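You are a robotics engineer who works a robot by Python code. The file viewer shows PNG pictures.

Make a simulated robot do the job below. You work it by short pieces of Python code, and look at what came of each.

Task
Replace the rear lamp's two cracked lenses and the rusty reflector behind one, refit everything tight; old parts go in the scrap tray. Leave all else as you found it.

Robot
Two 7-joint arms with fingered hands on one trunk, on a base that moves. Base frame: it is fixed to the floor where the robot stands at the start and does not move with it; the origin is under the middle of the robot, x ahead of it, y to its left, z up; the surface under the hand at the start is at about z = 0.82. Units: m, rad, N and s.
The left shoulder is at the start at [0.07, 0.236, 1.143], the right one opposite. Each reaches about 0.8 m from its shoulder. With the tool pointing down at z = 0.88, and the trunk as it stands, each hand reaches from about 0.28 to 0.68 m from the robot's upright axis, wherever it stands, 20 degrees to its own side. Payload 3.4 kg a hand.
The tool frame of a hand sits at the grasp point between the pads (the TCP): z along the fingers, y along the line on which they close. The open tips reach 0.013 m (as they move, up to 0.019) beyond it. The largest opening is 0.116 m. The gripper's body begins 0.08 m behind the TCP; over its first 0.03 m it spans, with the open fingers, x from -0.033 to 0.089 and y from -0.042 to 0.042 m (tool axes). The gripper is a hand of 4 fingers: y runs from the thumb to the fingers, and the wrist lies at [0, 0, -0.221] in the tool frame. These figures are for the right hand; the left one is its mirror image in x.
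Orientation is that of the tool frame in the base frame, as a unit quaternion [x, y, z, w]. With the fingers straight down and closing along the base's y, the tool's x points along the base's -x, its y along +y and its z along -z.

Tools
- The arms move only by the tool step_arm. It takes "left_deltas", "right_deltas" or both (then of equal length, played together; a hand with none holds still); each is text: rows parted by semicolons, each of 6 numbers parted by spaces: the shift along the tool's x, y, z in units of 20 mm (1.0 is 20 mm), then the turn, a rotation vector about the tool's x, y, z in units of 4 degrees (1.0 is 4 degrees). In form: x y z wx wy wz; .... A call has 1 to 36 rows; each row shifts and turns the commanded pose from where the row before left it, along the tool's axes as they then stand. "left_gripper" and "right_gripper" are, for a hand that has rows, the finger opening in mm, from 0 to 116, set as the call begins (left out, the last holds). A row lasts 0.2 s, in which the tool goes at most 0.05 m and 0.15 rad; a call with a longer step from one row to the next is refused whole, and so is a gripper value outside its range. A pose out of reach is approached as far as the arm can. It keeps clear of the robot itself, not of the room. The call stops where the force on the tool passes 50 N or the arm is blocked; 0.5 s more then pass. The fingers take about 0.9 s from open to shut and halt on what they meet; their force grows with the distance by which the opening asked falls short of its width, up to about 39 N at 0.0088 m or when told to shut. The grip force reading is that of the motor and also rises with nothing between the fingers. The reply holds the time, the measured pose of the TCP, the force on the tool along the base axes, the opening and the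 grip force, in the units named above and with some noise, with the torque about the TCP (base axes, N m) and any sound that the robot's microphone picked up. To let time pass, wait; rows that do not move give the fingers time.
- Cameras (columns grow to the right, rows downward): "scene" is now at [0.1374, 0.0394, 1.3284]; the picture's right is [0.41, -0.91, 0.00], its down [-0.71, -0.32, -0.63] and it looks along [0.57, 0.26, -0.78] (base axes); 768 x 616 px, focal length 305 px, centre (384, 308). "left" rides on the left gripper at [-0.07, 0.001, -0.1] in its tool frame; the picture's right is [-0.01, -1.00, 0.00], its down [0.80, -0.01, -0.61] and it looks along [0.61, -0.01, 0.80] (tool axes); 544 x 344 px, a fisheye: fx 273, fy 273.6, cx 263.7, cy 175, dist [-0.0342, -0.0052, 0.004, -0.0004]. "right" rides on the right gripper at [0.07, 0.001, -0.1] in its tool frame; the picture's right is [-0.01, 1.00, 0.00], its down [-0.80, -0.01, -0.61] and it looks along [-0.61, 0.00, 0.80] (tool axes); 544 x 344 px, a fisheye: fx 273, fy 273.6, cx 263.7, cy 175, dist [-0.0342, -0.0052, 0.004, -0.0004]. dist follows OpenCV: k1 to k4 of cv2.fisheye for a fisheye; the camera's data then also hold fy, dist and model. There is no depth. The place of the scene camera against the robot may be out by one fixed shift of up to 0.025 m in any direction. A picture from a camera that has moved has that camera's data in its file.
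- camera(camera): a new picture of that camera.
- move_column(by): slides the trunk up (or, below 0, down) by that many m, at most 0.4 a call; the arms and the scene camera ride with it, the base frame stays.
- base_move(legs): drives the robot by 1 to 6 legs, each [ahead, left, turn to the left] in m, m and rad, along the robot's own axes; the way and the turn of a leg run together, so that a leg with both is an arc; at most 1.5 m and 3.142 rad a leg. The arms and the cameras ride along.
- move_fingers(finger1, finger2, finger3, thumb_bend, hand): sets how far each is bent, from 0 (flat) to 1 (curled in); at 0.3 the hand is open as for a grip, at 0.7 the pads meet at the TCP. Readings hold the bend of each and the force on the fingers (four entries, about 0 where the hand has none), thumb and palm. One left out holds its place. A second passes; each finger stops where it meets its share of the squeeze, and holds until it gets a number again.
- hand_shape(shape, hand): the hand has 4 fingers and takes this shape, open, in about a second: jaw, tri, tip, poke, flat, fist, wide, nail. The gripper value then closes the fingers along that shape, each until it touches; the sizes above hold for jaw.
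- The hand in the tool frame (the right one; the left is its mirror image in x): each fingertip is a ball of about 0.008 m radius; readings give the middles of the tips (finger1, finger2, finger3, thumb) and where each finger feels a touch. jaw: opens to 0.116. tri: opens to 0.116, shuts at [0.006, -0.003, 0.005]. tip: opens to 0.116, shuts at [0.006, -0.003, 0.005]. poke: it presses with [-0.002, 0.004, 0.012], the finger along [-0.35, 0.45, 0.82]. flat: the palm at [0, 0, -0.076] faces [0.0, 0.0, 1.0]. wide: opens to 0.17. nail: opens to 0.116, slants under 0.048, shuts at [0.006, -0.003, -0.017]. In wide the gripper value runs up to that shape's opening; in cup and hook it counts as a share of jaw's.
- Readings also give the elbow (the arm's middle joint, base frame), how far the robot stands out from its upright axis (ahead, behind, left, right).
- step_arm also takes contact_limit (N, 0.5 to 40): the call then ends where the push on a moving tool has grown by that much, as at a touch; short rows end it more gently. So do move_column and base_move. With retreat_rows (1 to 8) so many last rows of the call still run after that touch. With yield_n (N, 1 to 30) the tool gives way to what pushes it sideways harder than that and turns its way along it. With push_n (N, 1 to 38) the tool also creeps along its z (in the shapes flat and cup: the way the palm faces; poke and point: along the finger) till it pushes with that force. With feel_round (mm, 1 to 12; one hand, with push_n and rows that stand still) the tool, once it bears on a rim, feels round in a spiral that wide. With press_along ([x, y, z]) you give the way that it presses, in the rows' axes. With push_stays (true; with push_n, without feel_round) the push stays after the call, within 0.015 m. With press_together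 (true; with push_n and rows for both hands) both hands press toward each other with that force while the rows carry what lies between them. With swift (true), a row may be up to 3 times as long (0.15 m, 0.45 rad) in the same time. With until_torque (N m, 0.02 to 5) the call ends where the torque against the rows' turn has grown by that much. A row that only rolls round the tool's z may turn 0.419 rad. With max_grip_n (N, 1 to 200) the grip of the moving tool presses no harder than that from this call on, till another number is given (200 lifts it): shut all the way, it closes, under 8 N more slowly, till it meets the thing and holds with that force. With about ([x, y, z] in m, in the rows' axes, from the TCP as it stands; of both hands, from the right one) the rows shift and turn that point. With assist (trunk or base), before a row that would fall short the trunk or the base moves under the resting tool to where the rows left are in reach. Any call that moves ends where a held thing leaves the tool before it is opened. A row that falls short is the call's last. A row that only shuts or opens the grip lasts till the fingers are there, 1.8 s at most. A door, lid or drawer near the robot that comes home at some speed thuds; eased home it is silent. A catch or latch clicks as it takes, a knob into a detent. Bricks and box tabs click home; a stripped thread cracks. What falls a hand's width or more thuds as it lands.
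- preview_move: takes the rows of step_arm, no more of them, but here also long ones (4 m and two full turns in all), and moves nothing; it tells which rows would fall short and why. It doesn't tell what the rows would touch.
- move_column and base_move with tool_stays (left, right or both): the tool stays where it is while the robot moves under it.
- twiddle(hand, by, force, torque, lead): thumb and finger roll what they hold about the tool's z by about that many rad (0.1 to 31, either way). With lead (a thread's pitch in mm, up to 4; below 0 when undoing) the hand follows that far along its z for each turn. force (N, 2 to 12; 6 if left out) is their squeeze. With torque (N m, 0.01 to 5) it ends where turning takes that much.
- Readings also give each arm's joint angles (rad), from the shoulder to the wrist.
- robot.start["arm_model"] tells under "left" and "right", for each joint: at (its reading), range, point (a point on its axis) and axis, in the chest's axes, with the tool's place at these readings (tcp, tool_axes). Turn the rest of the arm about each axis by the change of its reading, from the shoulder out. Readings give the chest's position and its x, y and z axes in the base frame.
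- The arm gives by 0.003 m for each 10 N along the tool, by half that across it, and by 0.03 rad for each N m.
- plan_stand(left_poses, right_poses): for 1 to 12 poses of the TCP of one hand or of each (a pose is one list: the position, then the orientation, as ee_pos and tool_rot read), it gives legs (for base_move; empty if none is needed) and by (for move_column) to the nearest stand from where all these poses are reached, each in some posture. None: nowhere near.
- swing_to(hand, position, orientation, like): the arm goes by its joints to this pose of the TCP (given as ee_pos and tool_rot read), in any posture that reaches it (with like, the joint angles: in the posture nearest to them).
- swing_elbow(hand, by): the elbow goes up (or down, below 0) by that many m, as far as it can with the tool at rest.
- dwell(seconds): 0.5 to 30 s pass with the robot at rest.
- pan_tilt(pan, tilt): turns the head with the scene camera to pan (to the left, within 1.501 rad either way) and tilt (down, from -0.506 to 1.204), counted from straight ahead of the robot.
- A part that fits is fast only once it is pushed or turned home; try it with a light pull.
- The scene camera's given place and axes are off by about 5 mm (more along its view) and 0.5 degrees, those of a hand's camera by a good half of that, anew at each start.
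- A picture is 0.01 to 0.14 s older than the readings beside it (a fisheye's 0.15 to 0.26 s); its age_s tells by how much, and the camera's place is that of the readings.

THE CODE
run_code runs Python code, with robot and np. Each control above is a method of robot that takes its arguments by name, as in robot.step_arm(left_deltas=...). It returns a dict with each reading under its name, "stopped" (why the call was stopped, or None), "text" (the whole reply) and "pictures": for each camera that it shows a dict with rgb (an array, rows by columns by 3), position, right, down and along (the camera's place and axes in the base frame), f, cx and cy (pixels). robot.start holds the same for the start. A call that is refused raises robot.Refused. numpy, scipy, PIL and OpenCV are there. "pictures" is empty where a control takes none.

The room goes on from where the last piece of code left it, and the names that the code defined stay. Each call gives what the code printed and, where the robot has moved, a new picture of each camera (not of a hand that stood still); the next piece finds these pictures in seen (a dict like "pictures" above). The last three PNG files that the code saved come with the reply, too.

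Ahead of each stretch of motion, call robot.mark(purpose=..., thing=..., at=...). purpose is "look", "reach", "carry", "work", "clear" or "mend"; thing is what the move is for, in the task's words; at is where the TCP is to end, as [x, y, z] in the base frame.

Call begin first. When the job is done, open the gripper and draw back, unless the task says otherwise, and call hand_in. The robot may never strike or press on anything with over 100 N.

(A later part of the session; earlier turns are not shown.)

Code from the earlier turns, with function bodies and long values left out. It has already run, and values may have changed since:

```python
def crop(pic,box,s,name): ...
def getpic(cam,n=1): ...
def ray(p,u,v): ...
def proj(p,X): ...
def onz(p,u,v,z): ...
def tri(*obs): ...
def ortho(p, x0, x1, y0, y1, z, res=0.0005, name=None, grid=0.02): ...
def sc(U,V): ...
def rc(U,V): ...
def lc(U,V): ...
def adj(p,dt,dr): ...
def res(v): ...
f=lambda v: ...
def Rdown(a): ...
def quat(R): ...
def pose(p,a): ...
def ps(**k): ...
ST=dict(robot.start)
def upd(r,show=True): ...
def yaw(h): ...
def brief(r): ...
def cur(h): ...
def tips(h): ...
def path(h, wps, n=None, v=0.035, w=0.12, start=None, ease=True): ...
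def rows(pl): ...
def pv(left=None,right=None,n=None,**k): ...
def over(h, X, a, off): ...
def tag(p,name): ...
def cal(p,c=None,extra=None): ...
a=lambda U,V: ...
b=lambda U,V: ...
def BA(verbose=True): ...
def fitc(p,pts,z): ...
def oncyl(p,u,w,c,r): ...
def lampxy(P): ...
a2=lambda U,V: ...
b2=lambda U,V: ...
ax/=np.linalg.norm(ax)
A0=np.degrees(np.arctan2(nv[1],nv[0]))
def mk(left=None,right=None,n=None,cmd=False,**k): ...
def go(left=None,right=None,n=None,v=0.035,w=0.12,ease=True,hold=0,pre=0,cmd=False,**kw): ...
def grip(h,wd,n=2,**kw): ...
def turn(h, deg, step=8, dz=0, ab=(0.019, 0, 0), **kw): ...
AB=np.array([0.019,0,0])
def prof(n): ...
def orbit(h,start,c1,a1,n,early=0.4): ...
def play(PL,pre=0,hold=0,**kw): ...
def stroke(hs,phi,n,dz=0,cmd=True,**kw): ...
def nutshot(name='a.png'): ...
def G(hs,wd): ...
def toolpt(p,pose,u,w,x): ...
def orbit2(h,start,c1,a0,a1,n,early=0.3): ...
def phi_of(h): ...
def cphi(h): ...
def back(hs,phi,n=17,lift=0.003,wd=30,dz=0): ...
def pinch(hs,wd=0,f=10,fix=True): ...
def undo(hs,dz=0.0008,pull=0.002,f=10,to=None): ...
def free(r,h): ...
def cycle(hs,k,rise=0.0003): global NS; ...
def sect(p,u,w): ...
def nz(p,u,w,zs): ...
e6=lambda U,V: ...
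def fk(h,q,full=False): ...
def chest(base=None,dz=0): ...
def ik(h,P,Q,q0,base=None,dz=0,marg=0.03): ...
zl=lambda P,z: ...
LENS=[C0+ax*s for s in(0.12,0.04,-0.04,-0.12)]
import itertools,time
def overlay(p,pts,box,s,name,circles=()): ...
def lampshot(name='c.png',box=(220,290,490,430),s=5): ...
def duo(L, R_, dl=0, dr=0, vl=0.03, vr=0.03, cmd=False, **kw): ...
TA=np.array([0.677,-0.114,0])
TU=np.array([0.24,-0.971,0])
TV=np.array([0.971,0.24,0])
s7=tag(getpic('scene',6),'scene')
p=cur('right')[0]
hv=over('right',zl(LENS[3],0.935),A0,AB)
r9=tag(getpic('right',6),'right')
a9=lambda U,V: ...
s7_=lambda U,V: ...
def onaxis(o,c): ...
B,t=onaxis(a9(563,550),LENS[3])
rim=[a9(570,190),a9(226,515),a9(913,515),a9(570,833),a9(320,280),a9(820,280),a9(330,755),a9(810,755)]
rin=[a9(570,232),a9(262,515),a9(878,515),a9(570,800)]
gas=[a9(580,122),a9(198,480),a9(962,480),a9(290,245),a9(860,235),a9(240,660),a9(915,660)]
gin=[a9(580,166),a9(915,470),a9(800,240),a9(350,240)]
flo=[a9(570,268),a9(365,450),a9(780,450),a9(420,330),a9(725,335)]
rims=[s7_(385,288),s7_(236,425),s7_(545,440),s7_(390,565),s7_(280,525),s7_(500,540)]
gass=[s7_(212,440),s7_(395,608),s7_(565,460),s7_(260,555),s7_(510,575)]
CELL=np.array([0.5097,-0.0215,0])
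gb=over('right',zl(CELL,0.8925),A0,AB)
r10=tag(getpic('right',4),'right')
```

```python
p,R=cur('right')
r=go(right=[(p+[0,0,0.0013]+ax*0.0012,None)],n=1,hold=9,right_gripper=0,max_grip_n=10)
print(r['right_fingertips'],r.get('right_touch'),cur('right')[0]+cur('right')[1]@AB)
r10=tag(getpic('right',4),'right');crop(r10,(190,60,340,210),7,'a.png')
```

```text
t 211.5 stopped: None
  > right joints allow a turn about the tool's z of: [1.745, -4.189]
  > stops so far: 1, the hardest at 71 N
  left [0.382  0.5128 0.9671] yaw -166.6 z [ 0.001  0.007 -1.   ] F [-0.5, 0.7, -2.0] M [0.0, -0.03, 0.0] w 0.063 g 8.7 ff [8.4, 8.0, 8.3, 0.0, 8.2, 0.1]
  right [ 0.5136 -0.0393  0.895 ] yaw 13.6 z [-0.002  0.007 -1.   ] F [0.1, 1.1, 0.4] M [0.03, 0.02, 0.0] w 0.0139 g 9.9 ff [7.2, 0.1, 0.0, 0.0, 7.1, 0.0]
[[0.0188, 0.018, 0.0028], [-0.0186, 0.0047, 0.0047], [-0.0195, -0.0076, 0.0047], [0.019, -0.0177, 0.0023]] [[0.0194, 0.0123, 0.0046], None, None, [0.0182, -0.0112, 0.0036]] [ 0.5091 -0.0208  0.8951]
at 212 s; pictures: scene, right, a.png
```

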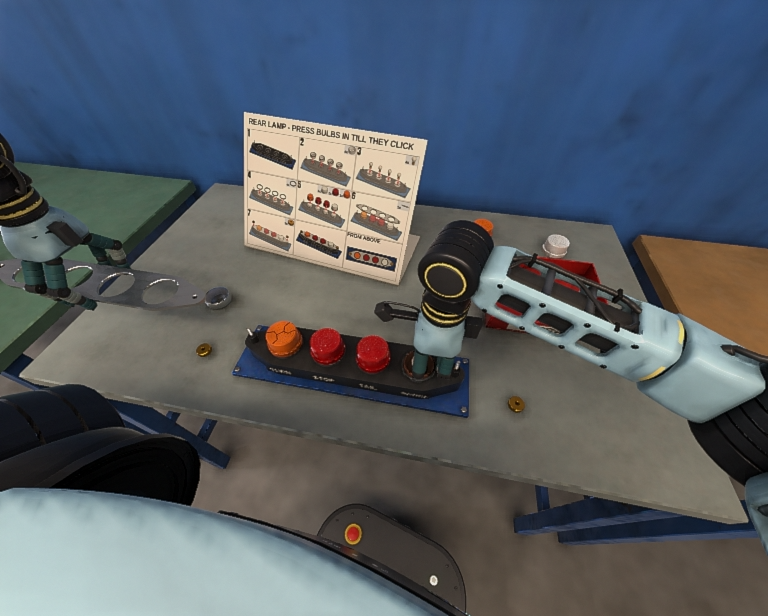

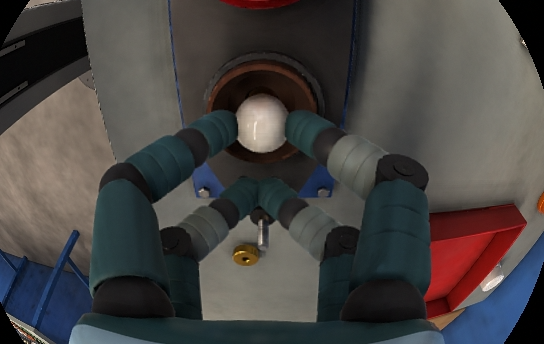

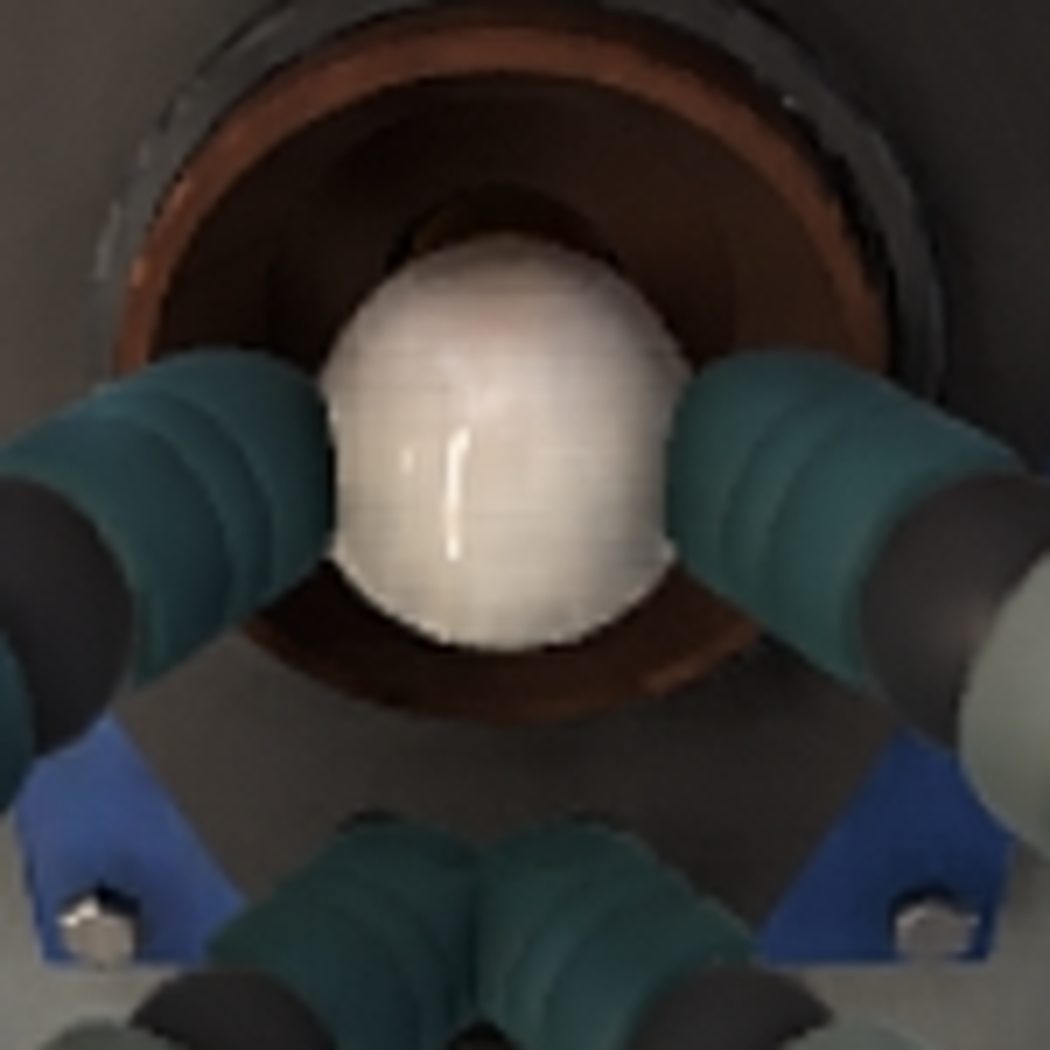

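```python
BG=cur('right');r_bg=r10
robot.mark(purpose='work',thing='bulb in front of the rusty reflector',at=(BG[0]+[0,0,0.05]).tolist())
r=go(right=[(BG[0]+[0,0,0.004],None)],n=4,ease=False,hold=2,max_grip_n=13)
print(r['right_fingertips'],r.get('right_touch'),r.get('right_mean force'))
r11=tag(getpic('right',4),'right');crop(r11,(190,60,340,210),7,'a.png')
```

```text
t 212.9 stopped: None
  > right joints allow a turn about the tool's z of: [1.745, -4.189]
  > heard: pop
  > stops so far: 1, the hardest at 71 N
  left [0.3821 0.5127 0.9671] yaw -166.6 z [ 0.001  0.007 -1.   ] F [-0.1, -0.6, -2.6] M [0.02, 0.01, -0.01] w 0.063 g 9.1 ff [8.3, 8.0, 8.2, 0.1, 8.1, 0.0]
  right [ 0.5138 -0.0392  0.8977] yaw 13.6 z [-0.002  0.007 -1.   ] F [0.3, 0.8, -0.5] M [-0.02, -0.03, -0.02] w 0.0139 g 12.7 ff [9.5, 0.0, 0.1, 0.0, 9.3, 0.0]
[[0.0188, 0.018, 0.0028], [-0.0186, 0.0047, 0.0047], [-0.0195, -0.0076, 0.0047], [0.0188, -0.0158, 0.0027]] [[0.0192, 0.0119, 0.005], None, None, [0.0174, -0.0103, 0.004]] [0.52, -0.11, 0.01]
at 213 s; pictures: scene, right, a.png
```

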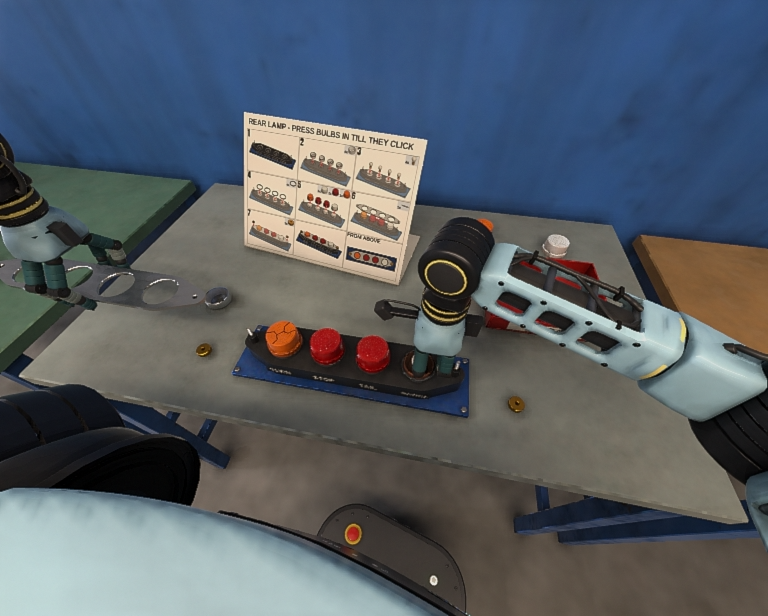

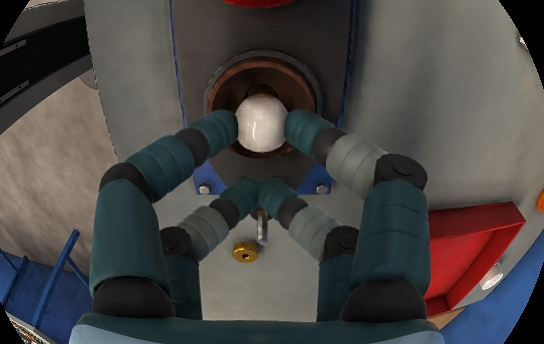

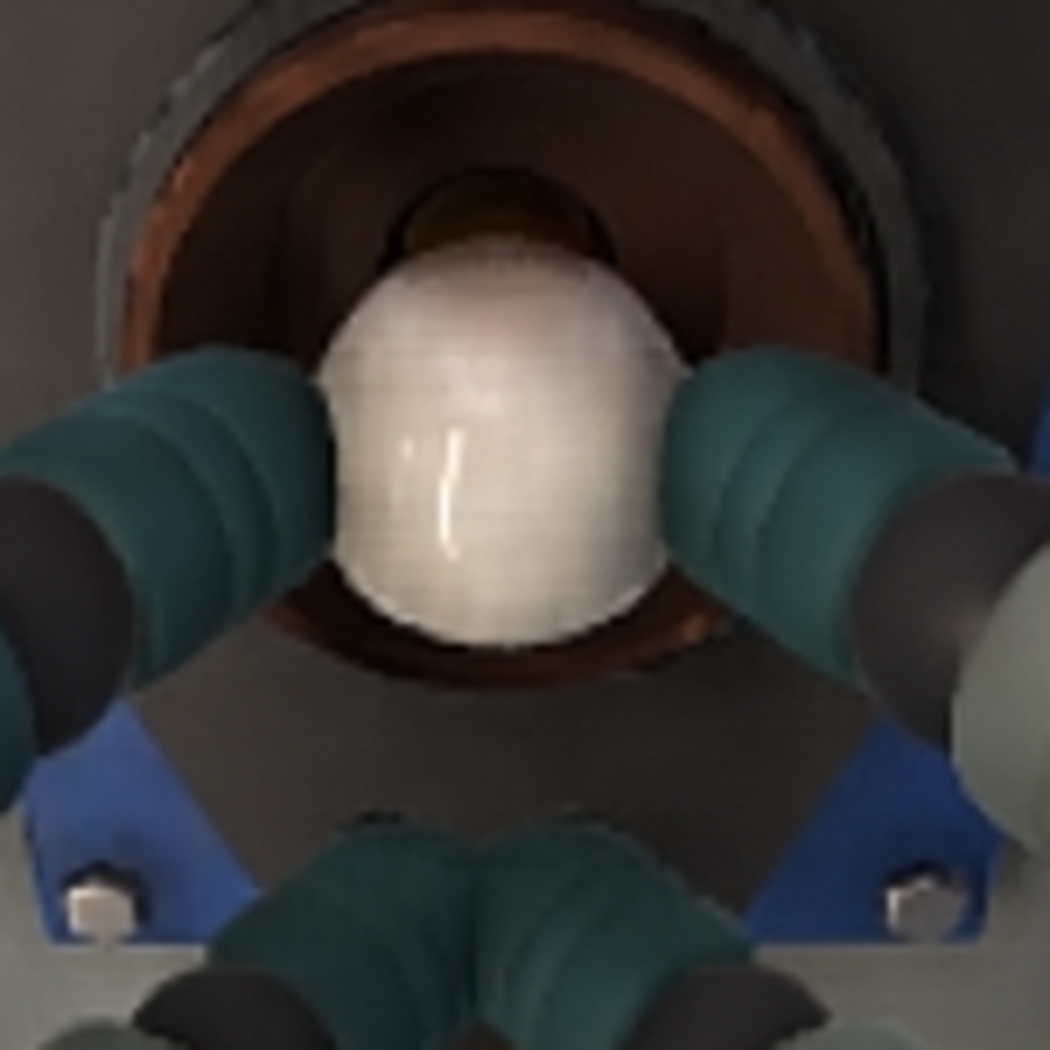

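```python
robot.mark(purpose='carry',thing='bulb in front of the rusty reflector',at=(BG[0]+[0,0,0.06]).tolist())
r=go(right=[(BG[0]+[0,0,0.06],None)],v=0.01,max_grip_n=10)
print(r['right_fingertips'],r.get('right_touch'))
r12=tag(getpic('right',6),'right');crop(r12,(190,10,340,170),7,'a.png')
s8=tag(getpic('scene',6),'scene');crop(s8,(380,300,480,400),10,'b.png')
```

```text
t 214.9 stopped: None
  > right joints allow a turn about the tool's z of: [1.745, -4.189]
  > stops so far: 1, the hardest at 71 N
  left [0.382  0.5127 0.9672] yaw -166.6 z [ 0.001  0.007 -1.   ] F [0.1, -0.6, -2.6] M [-0.01, 0.0, 0.01] w 0.063 g 9.2 ff [8.3, 7.9, 8.3, 0.1, 8.1, 0.1]
  right [ 0.5143 -0.0391  0.9552] yaw 13.6 z [-0.002  0.007 -1.   ] F [-0.1, 0.4, 0.4] M [0.02, -0.01, -0.02] w 0.0133 g 10.4 ff [7.3, 0.0, 0.0, 0.1, 7.5, 0.0]
[[0.0186, 0.0172, 0.0035], [-0.0191, 0.0044, 0.0056], [-0.0195, -0.0076, 0.0047], [0.0188, -0.0158, 0.0027]] [[0.0181, 0.0121, 0.0049], None, None, [0.0182, -0.0114, 0.0042]]
at 215 s; pictures: scene, right, a.png, b.png
```

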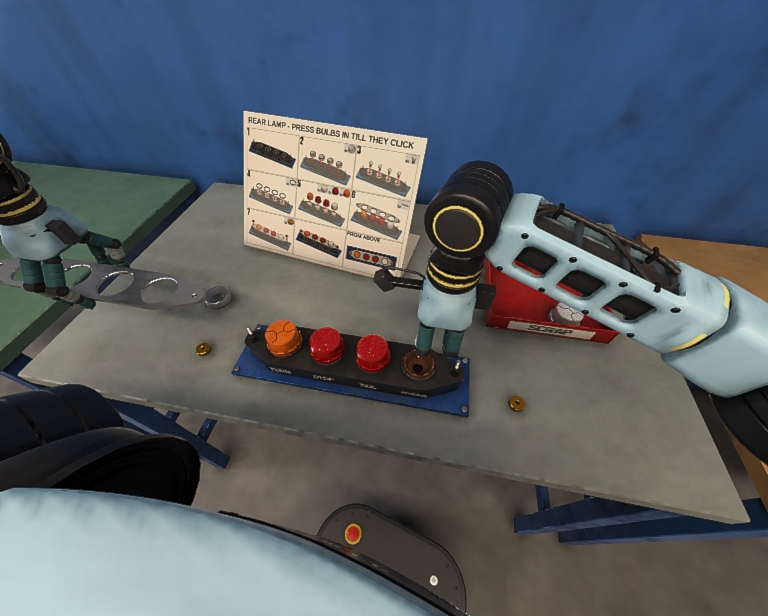

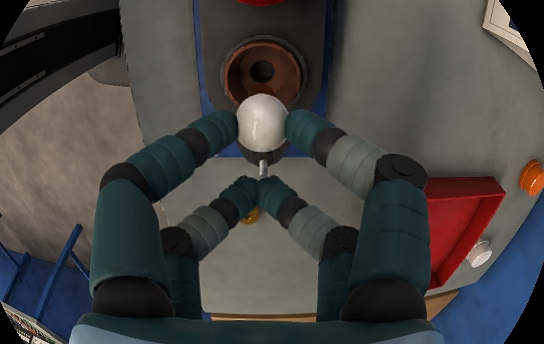

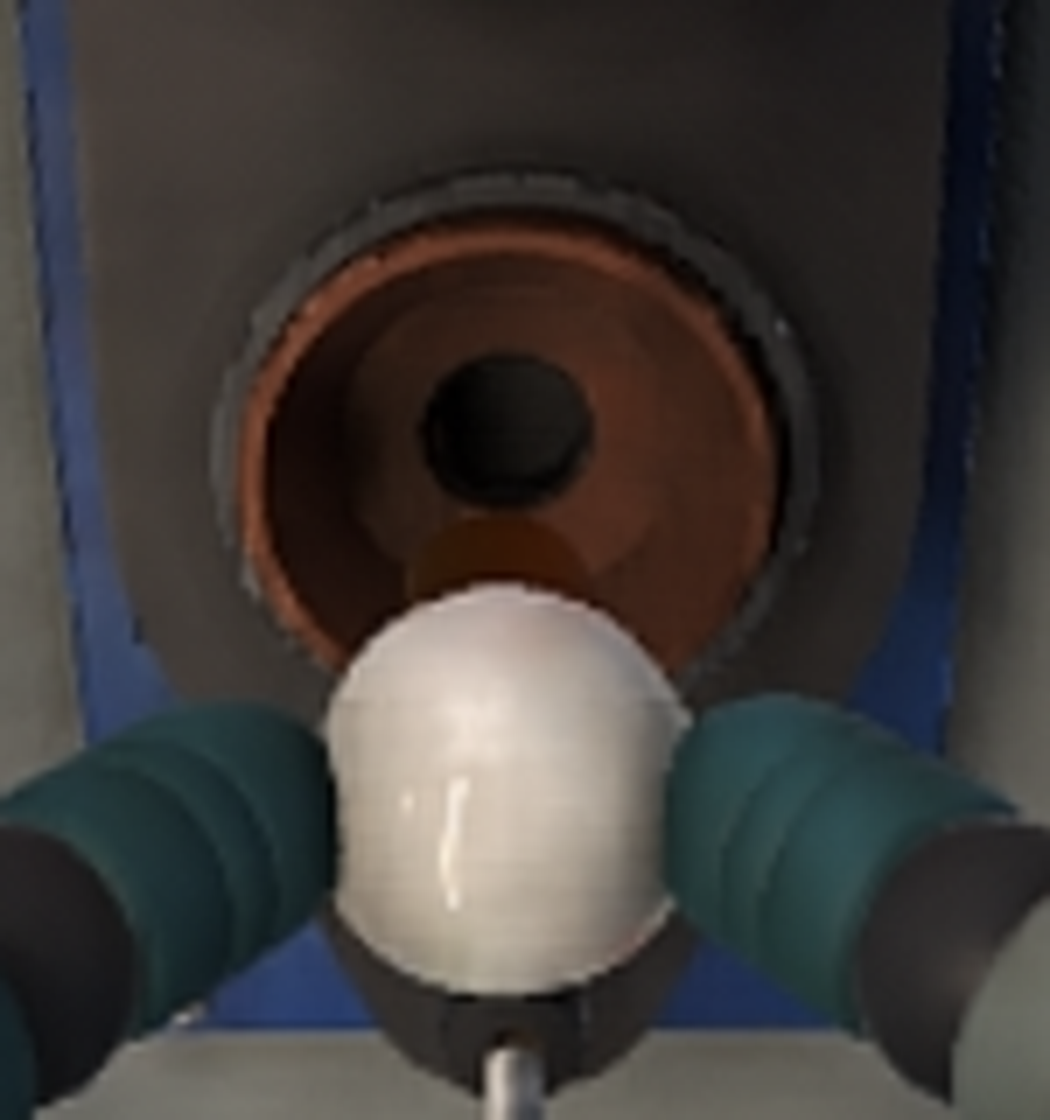

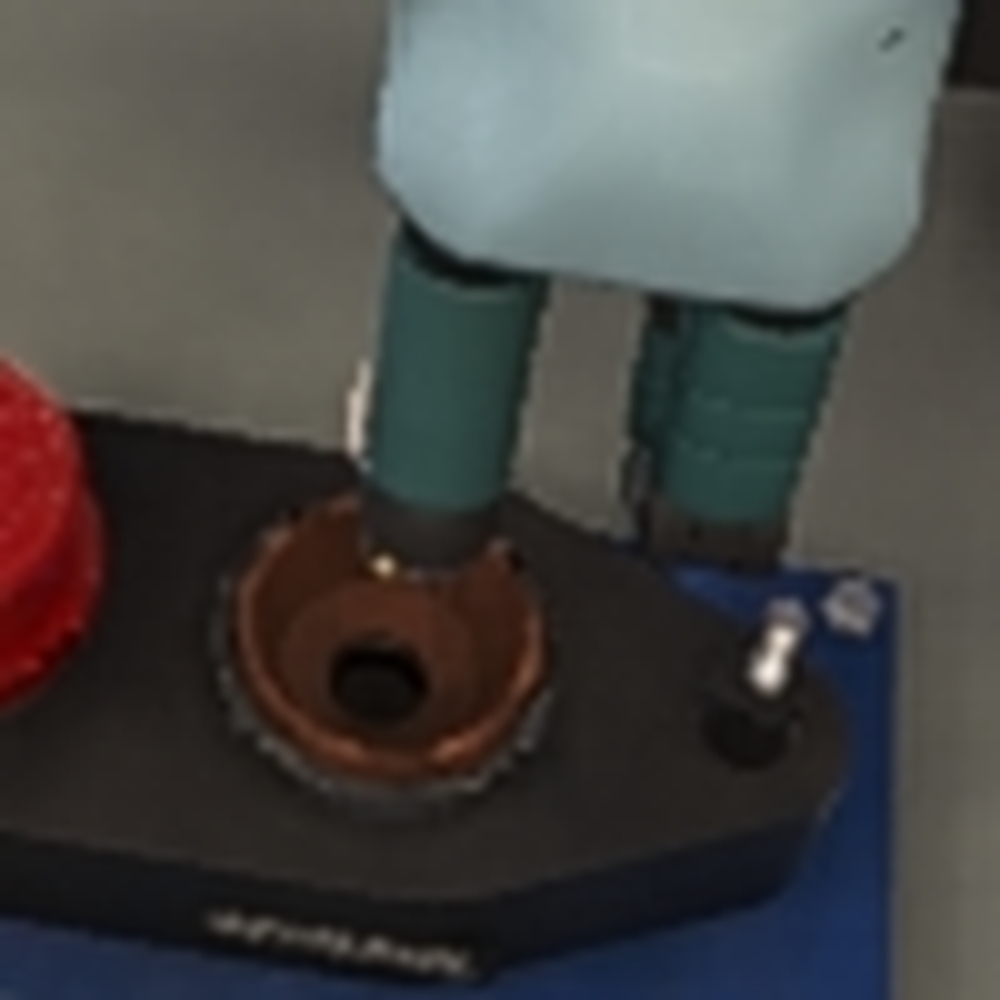

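```python
pz=cur('right')
print('bulb base edge',toolpt(r12,pz,190+500/7,10+515/7,0.0265),'globe',toolpt(r12,pz,190+505/7,10+790/7,0.019))
a12=lambda U,V:(r12,190+U/7,10+V/7)
print('hole',[ (z,fitc(r12,[a12(508,352),a12(420,430),a12(594,430),a12(508,508)],z)[:2]) for z in(0.855,0.86,0.865)])
print('rim',fitc(r12,[a12(510,222),a12(240,480),a12(780,480),a12(320,295),a12(705,295),a12(300,640)],0.881),'gasket',fitc(r12,[a12(515,172),a12(210,460),a12(822,460),a12(290,255),a12(735,255),a12(770,610)],0.872))
qL=np.array(ST['left_joint angles']);qR=np.array(ST['right_joint angles'])
qL0=np.array([-0.88,2.204,0.853,2.288,-1.349,1.225,1.405])
sp2=TA+0.05*TU+0.045*TV
TL=[(zl(CELL,0.882),A0+180),(zl(CELL,0.93),A0+180),(zl(sp2,0.845),A0+130),(zl(sp2,0.91),A0+130),(np.array([0.505,0.44,0.838]),A0+180),(zl(LENS[0],0.905),A0+180)]
out=[]
for bs in itertools.product((0.05,0.1,0.15,0.2),(-0.2,-0.15,-0.1),(-0.5,-0.4,-0.3,-0.2)):
    e=[ik('left',P,Rdown(a_),qL0,bs,marg=0.06)[1] for P,a_ in TL];out.append((max(e),bs,np.round(e,3)))
for o in sorted(out,key=lambda x:x[0])[:10]:print(o)
```

```text
bulb base edge [ 0.0265 -0.0001  0.0381] globe [0.019  0.0004 0.0071]
hole [(0.855, (array([ 0.5102, -0.0234]), np.float64(0.018))), (0.86, (array([ 0.5099, -0.0221]), np.float64(0.0176))), (0.865, (array([ 0.5097, -0.0207]), np.float64(0.0171)))]
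rim (array([ 0.5103, -0.0215]), np.float64(0.0509), np.float64(0.00019)) gasket (array([ 0.5108, -0.0221]), np.float64(0.06), np.float64(0.00022))
(np.float64(0.007283264524612659), (0.1, -0.2, -0.5), array([0.006, 0.007, 0.   , 0.   , 0.   , 0.   ]))
(np.float64(0.015086168828412534), (0.1, -0.15, -0.5), array([0.003, 0.005, 0.015, 0.   , 0.   , 0.   ]))
(np.float64(0.01934633187716051), (0.05, -0.2, -0.5), array([0.   , 0.   , 0.019, 0.002, 0.   , 0.   ]))
(np.float64(0.021451439923401892), (0.1, -0.2, -0.4), array([0.   , 0.   , 0.021, 0.004, 0.   , 0.   ]))
(np.float64(0.02388378331201098), (0.15, -0.15, -0.4), array([0.018, 0.02 , 0.024, 0.006, 0.   , 0.012]))
(np.float64(0.02462265634663342), (0.15, -0.2, -0.4), array([0.022, 0.025, 0.001, 0.   , 0.   , 0.   ]))
(np.float64(0.02875573037944735), (0.15, -0.2, -0.3), array([0.011, 0.013, 0.029, 0.01 , 0.   , 0.   ]))
(np.float64(0.03602824132907226), (0.15, -0.1, -0.5), array([0.02 , 0.022, 0.021, 0.003, 0.   , 0.036]))
(np.float64(0.03737825298207932), (0.2, -0.15, -0.3), array([0.03 , 0.033, 0.037, 0.018, 0.   , 0.03 ]))
(np.float64(0.03746702671985446), (0.05, -0.15, -0.5), array([0.   , 0.   , 0.037, 0.019, 0.   , 0.   ]))
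at 215 s; pictures: none, as the robot has not moved
```

```python
BP=np.array([0.635,-0.025,0])
t1=over('right',zl(BP,0.872),A0,AB);p=cur('right')[0]
W=[(zl(p*0.25+t1*0.75,0.945),A0),(zl(t1,0.90),None),(t1,None)]
x=pv(right=W+[(zl(t1,0.85),None)])
if 'every row' in x['text']:
    robot.mark(purpose='carry',thing='bulb in front of the rusty reflector',at=zl(t1,0.859).tolist())
    r=go(right=W,v=0.025)
    r=go(right=[(zl(t1,0.85),None)],n=22,ease=False,contact_limit=1.5)
    print(r['right_fingertips'],r.get('right_touch'))
    r13=tag(getpic('right',6),'right');crop(r13,(190,40,340,190),7,'a.png')
```

```text
every row is in reach
right fingertips at the last pose, as now bent (base frame): [[0.651, -0.021, 0.846], [0.647, -0.061, 0.846], [0.636, -0.063, 0.846], [0.619, -0.028, 0.847]]
t 217.6 stopped: None
  > right joints allow a turn about the tool's z of: [2.269, -3.665]
  > stops so far: 1, the hardest at 71 N
  left [0.3822 0.5128 0.9669] yaw -166.6 z [-0.001  0.006 -1.   ] F [-0.3, -0.4, -1.8] M [-0.02, -0.01, 0.02] w 0.063 g 9.2 ff [8.4, 8.0, 8.3, 0.0, 8.1, 0.0]
  right [ 0.6391 -0.0427  0.8713] yaw 13.6 z [ 0.003 -0.002 -1.   ] F [-0.4, 0.1, 0.0] M [-0.01, -0.02, -0.03] w 0.0133 g 9.9 ff [7.2, 0.1, 0.0, 0.0, 7.2, 0.1]
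t 219.8 stopped: stopped in row 9 (right hand): the force on the tool changed by as much as was asked; the commanded pose now lies on the row's line, as far along as the tool got
  > right joints allow a turn about the tool's z of: [2.269, -3.665]
  > stops so far: 1, the hardest at 71 N
  > stopped in row 9 (right hand): the force on the tool changed by as much as was asked; the commanded pose now lies on the row's line, as far along as the tool got
  left [0.3821 0.5128 0.967 ] yaw -166.6 z [ 0.001  0.007 -1.   ] F [0.2, 0.4, -2.7] M [-0.02, -0.01, -0.01] w 0.063 g 9.2 ff [8.3, 8.0, 8.3, 0.1, 8.3, 0.0]
  right [ 0.6392 -0.0439  0.8666] yaw 13.6 z [ 0.    -0.003 -1.   ] F [0.8, -0.5, 0.3] M [0.02, -0.02, -0.03] w 0.0128 g 9.5 ff [6.9, 0.0, 0.0, 0.0, 7.0, 0.0]
[[0.0186, 0.0172, 0.0035], [-0.0191, 0.0044, 0.0056], [-0.0195, -0.0076, 0.0047], [0.018, -0.0165, 0.0037]] [[0.0175, 0.0117, 0.0051], None, None, [0.0184, -0.0108, 0.0046]]
at 220 s; pictures: scene, right, a.png
```

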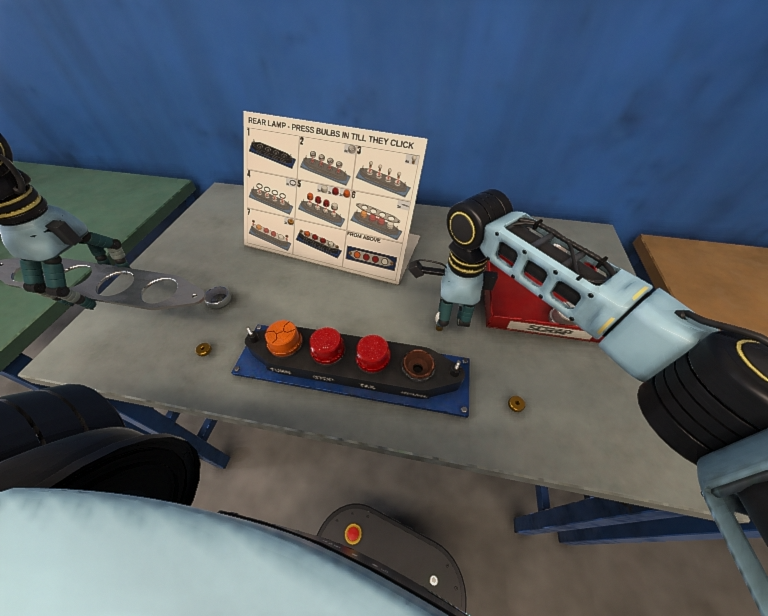

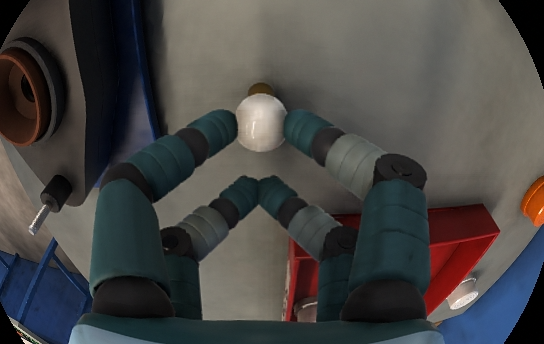

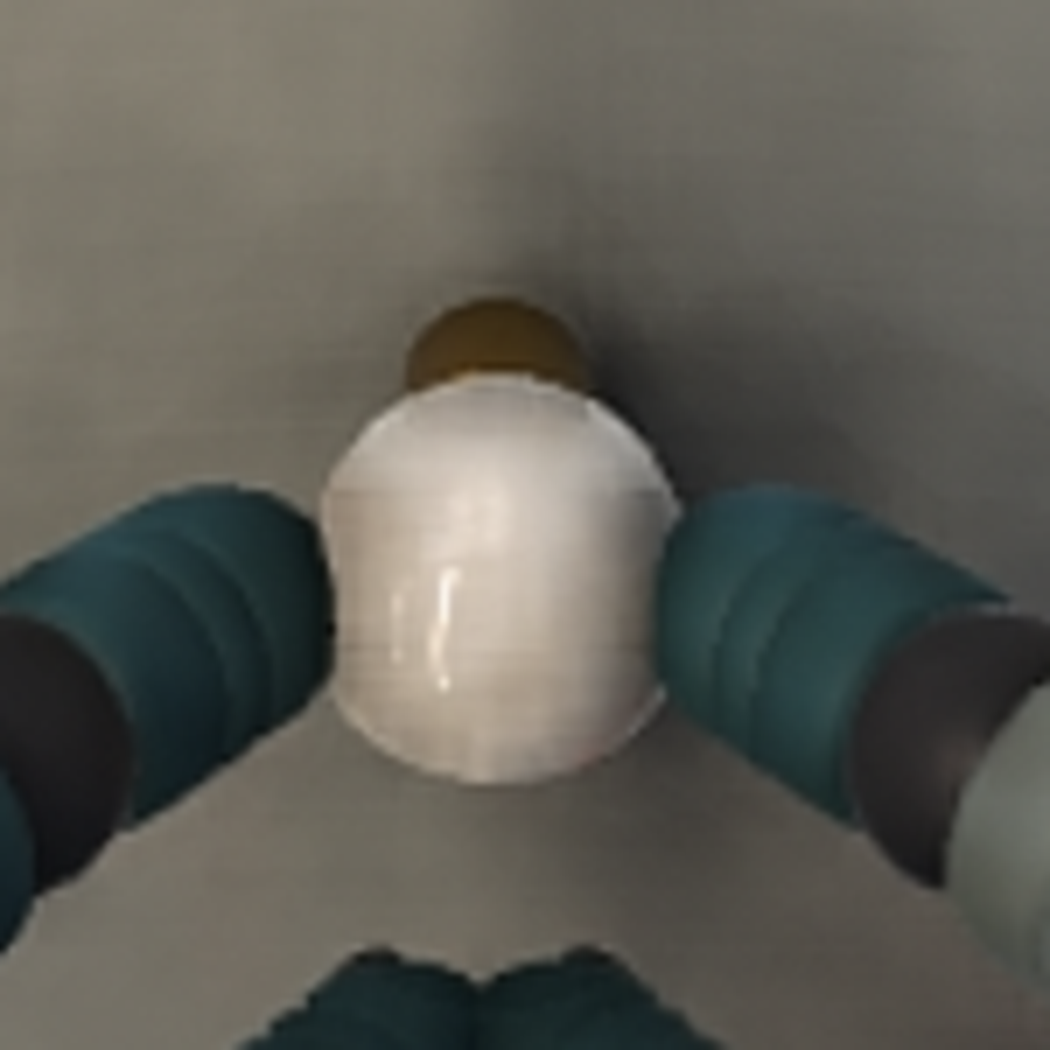

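```python
s9=tag(getpic('scene',8),'scene')
p,R=cur('right');axp=p+R@AB
overlay(s9,[zl(axp,z) for z in(0.821,0.831,0.841,0.86)],(415,295,475,345),18,'a.png',[(zl(axp,0.821),0.0075)])
overlay(r13,[],(0,20,130,250),5.5,'b.png',[(zl(CELL,0.881),0.0255),(zl(CELL,0.872),0.03),(zl(CELL,0.866),0.03)])
overlay(r13,[],(220,60,300,140),12,'c.png',[(zl(axp,0.821),0.0075)])
```

```text
at 220 s; pictures: a.png, b.png, c.png
```

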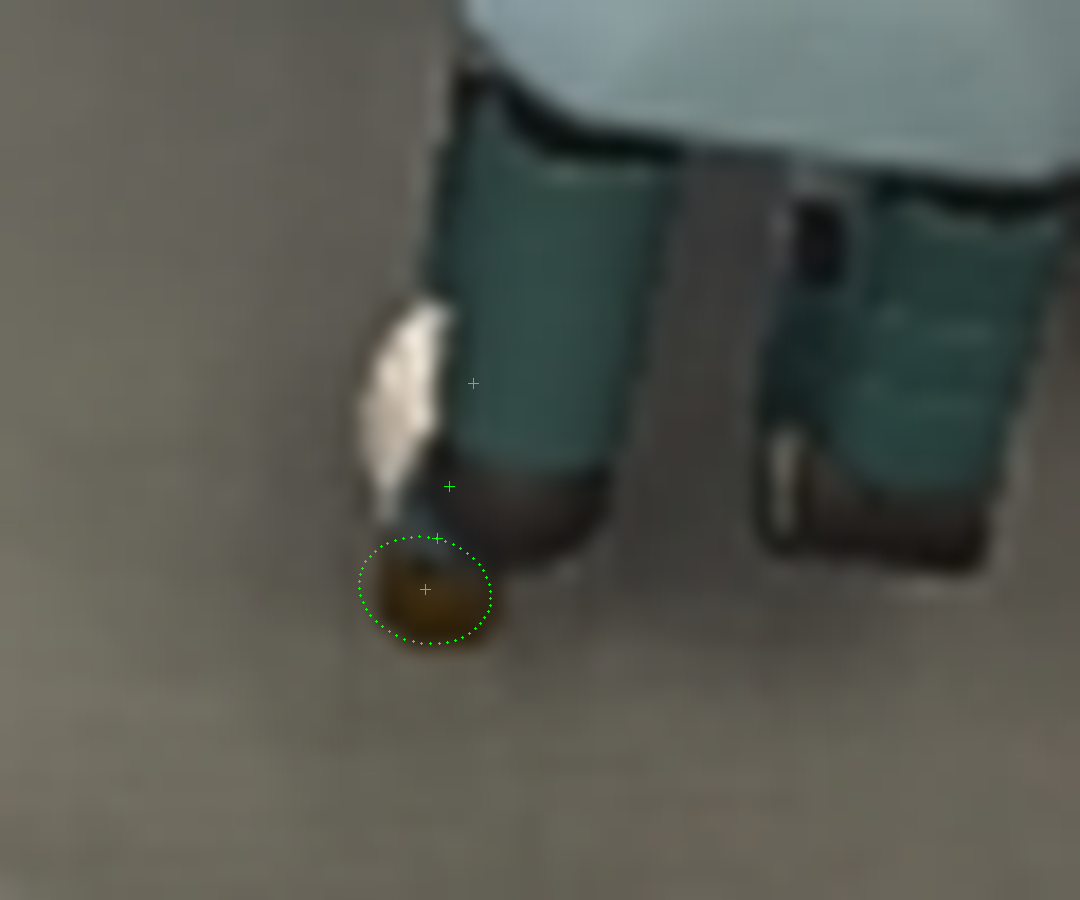

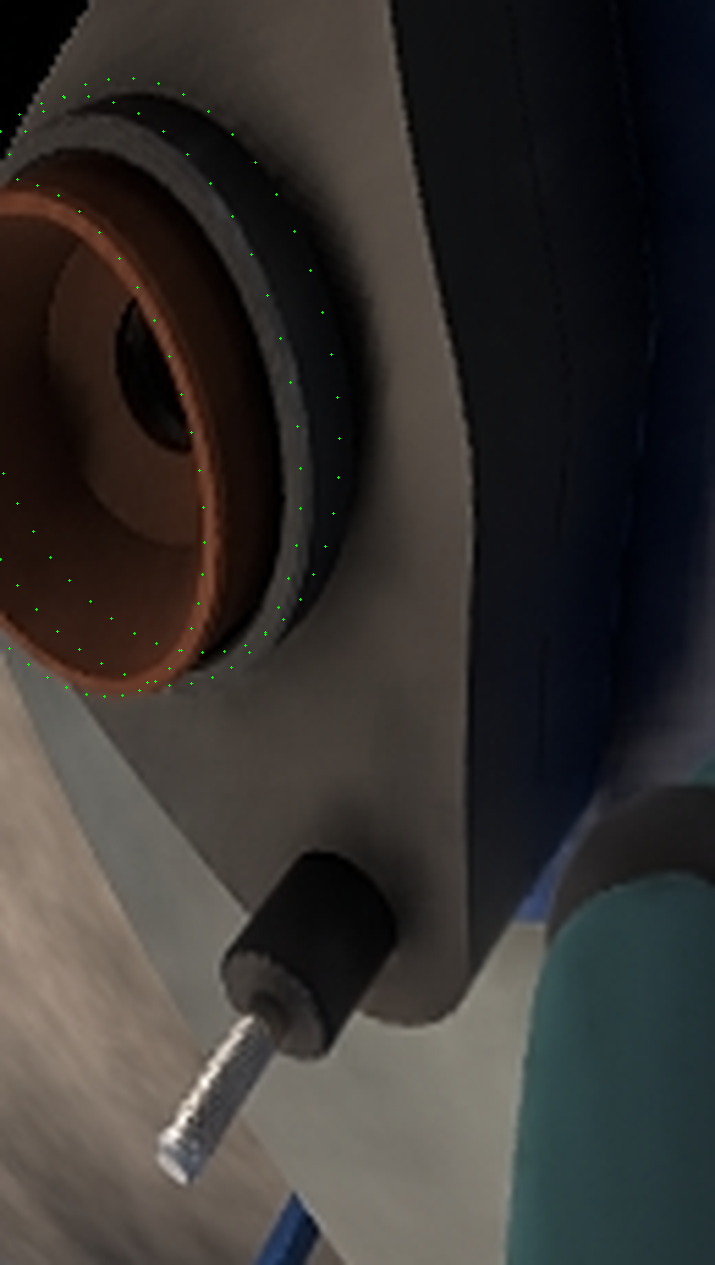

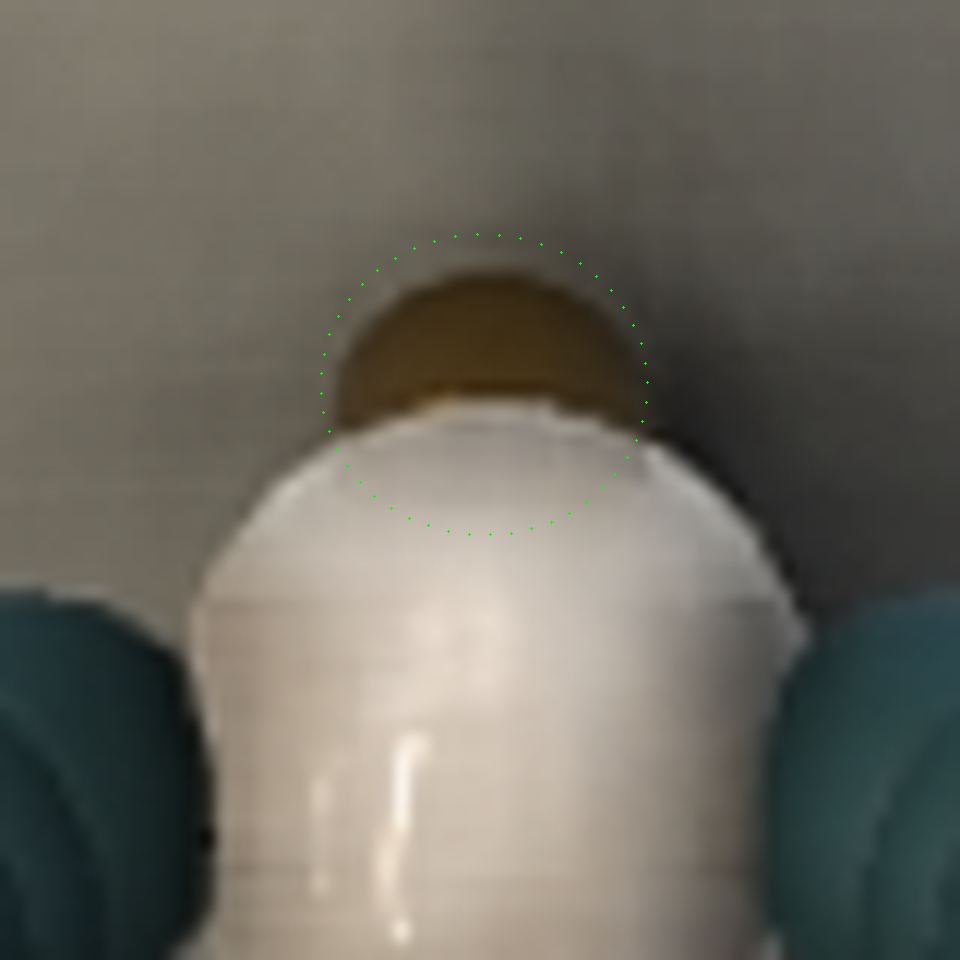

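```python
p,R=cur('right')
r=go(right=[(p-[0,0,0.0012],None)],n=1,hold=3)
print(r.get('right_mean force'))
if r['right_mean force'][2]>1.0:
    BPOSE=cur('right')
    robot.mark(purpose='clear',thing='bulb in front of the rusty reflector',at=(p+[0,0,0.05]).tolist())
    r=grip('right',30,n=4)
r14=tag(getpic('right',6),'right');crop(r14,(190,40,340,190),7,'a.png')
```

```text
t 220.8 stopped: None
  > right joints allow a turn about the tool's z of: [2.269, -3.665]
  > stops so far: 1, the hardest at 71 N
  left [0.3819 0.5127 0.9671] yaw -166.6 z [ 0.001  0.007 -1.   ] F [-0.4, 0.0, -1.2] M [-0.02, -0.01, 0.0] w 0.063 g 9.0 ff [8.3, 7.9, 8.2, 0.1, 8.1, 0.0]
  right [ 0.6394 -0.0426  0.8654] yaw 13.6 z [ 0.002 -0.001 -1.   ] F [-0.1, 1.0, 3.2] M [0.09, 0.0, 0.01] w 0.0128 g 9.8 ff [7.9, 0.0, 0.1, 0.0, 7.9, 0.0]
[-0.14, -0.01, 2.21]
t 222.4 stopped: None
  > right joints allow a turn about the tool's z of: [2.269, -3.665]
  > stops so far: 1, the hardest at 71 N
  left [0.3822 0.5128 0.967 ] yaw -166.6 z [ 0.001  0.007 -1.   ] F [-0.7, 0.7, -1.5] M [-0.02, 0.01, -0.02] w 0.063 g 8.6 ff [8.3, 8.0, 8.4, 0.1, 8.1, 0.0]
  right [ 0.6392 -0.043   0.8631] yaw 13.6 z [ 0.003 -0.002 -1.   ] F [0.4, 0.2, -0.8] M [-0.03, -0.01, 0.01] w 0.0293 g 0.0 ff [0.0, 0.1, 0.0, 0.0, 0.0, 0.0]
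  tips [[0.0192, 0.0237, 0.0052], [-0.0191, 0.0232, 0.0048], [-0.0192, -0.0226, 0.0049], [0.0188, -0.0229, 0.0053]] touch None
at 222 s; pictures: scene, right, a.png
```

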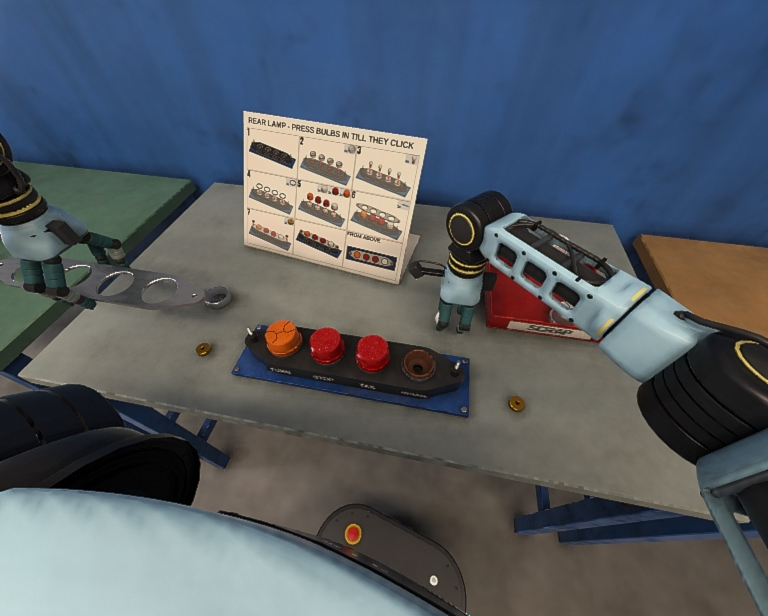

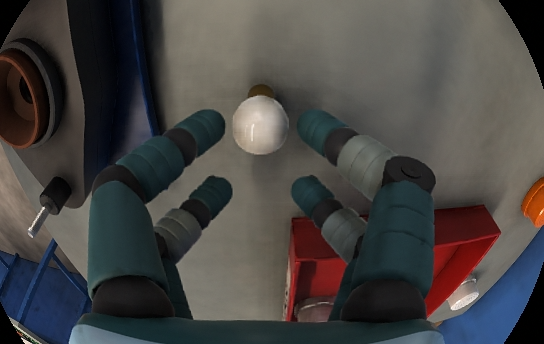

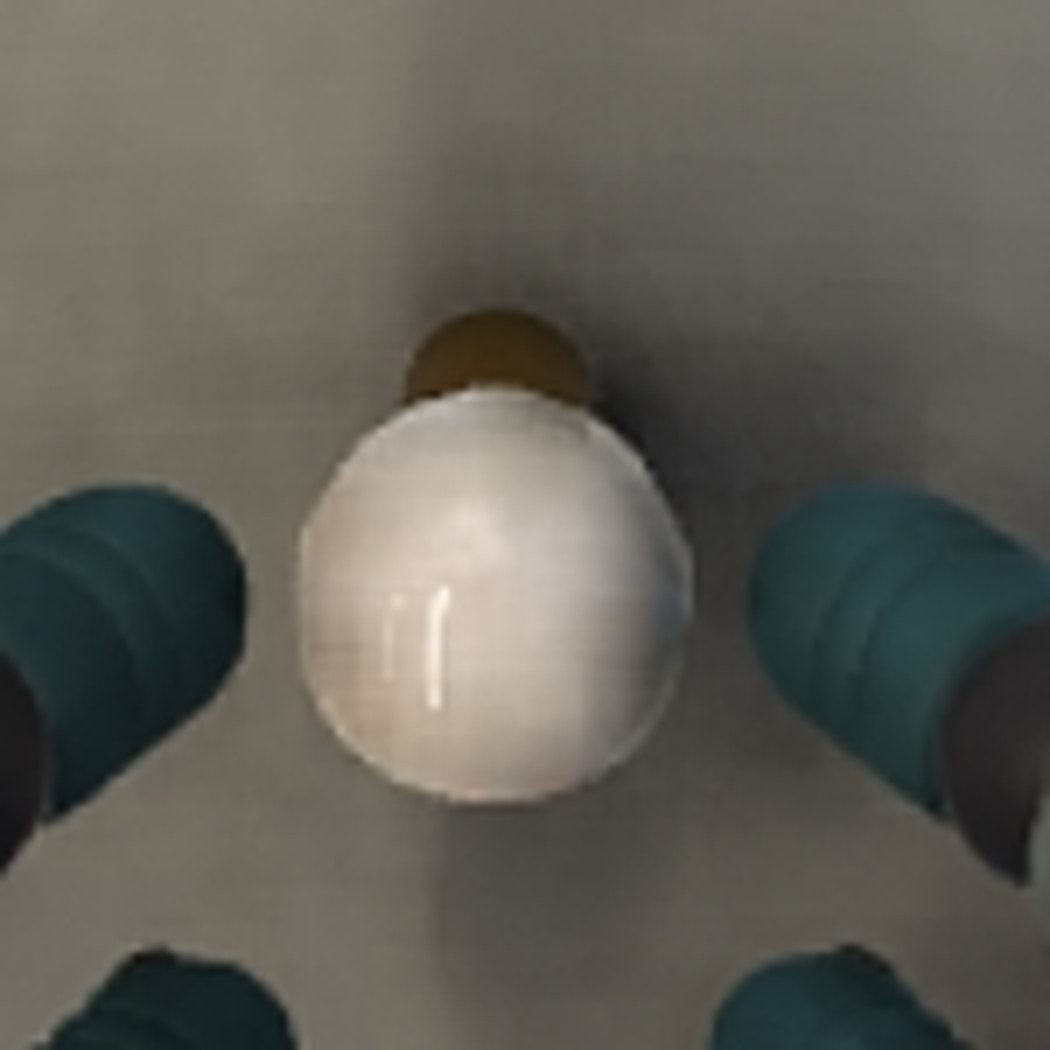

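```python
BPOSE=cur('right');r_bp=r14
p=BPOSE[0];CELL=np.array([0.5101,-0.0216,0])
r=go(right=[(p+[0,0,0.04],None)],v=0.02,right_gripper=36)
robot.mark(purpose='reach',thing='rusty reflector',at=zl(CELL,0.884).tolist())
r=go(right=[(zl(p*0.7+CELL*0.3,0.925),A0),(zl(CELL,0.92),None),(zl(CELL,0.90),None)],v=0.025,right_gripper=56)
r15=tag(getpic('right',4),'right');overlay(r15,[],(170,50,360,220),6,'a.png',[(zl(CELL,0.881),0.0255)])
```

```text
t 223.7 stopped: None
  > right joints allow a turn about the tool's z of: [2.269, -3.84]
  > stops so far: 1, the hardest at 71 N
  left [0.3822 0.5127 0.967 ] yaw -166.6 z [ 0.001  0.007 -1.   ] F [0.4, -0.2, -2.2] M [-0.01, 0.02, -0.01] w 0.063 g 8.8 ff [8.2, 8.0, 8.4, 0.1, 8.2, 0.0]
  right [ 0.6386 -0.0445  0.9045] yaw 13.6 z [ 0.003 -0.002 -1.   ] F [-0.3, -1.2, -0.2] M [0.01, -0.01, -0.01] w 0.0355 g 0.2 ff [0.1, 0.0, 0.0, 0.1, 0.0, 0.0]
t 226.0 stopped: None
  > right joints allow a turn about the tool's z of: [1.745, -4.189]
  > stops so far: 1, the hardest at 71 N
  left [0.3821 0.5128 0.967 ] yaw -166.6 z [ 0.001  0.007 -1.   ] F [-0.2, 0.3, -2.1] M [0.0, 0.0, -0.02] w 0.063 g 9.0 ff [8.2, 7.9, 8.3, 0.0, 8.1, 0.0]
  right [ 0.5111 -0.0196  0.9001] yaw 13.5 z [-0.004  0.001 -1.   ] F [0.5, 0.0, -0.1] M [0.0, -0.01, -0.02] w 0.0554 g 0.1 ff [0.0, 0.1, 0.0, 0.0, 0.0, 0.1]
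at 226 s; pictures: scene, right, a.png
```

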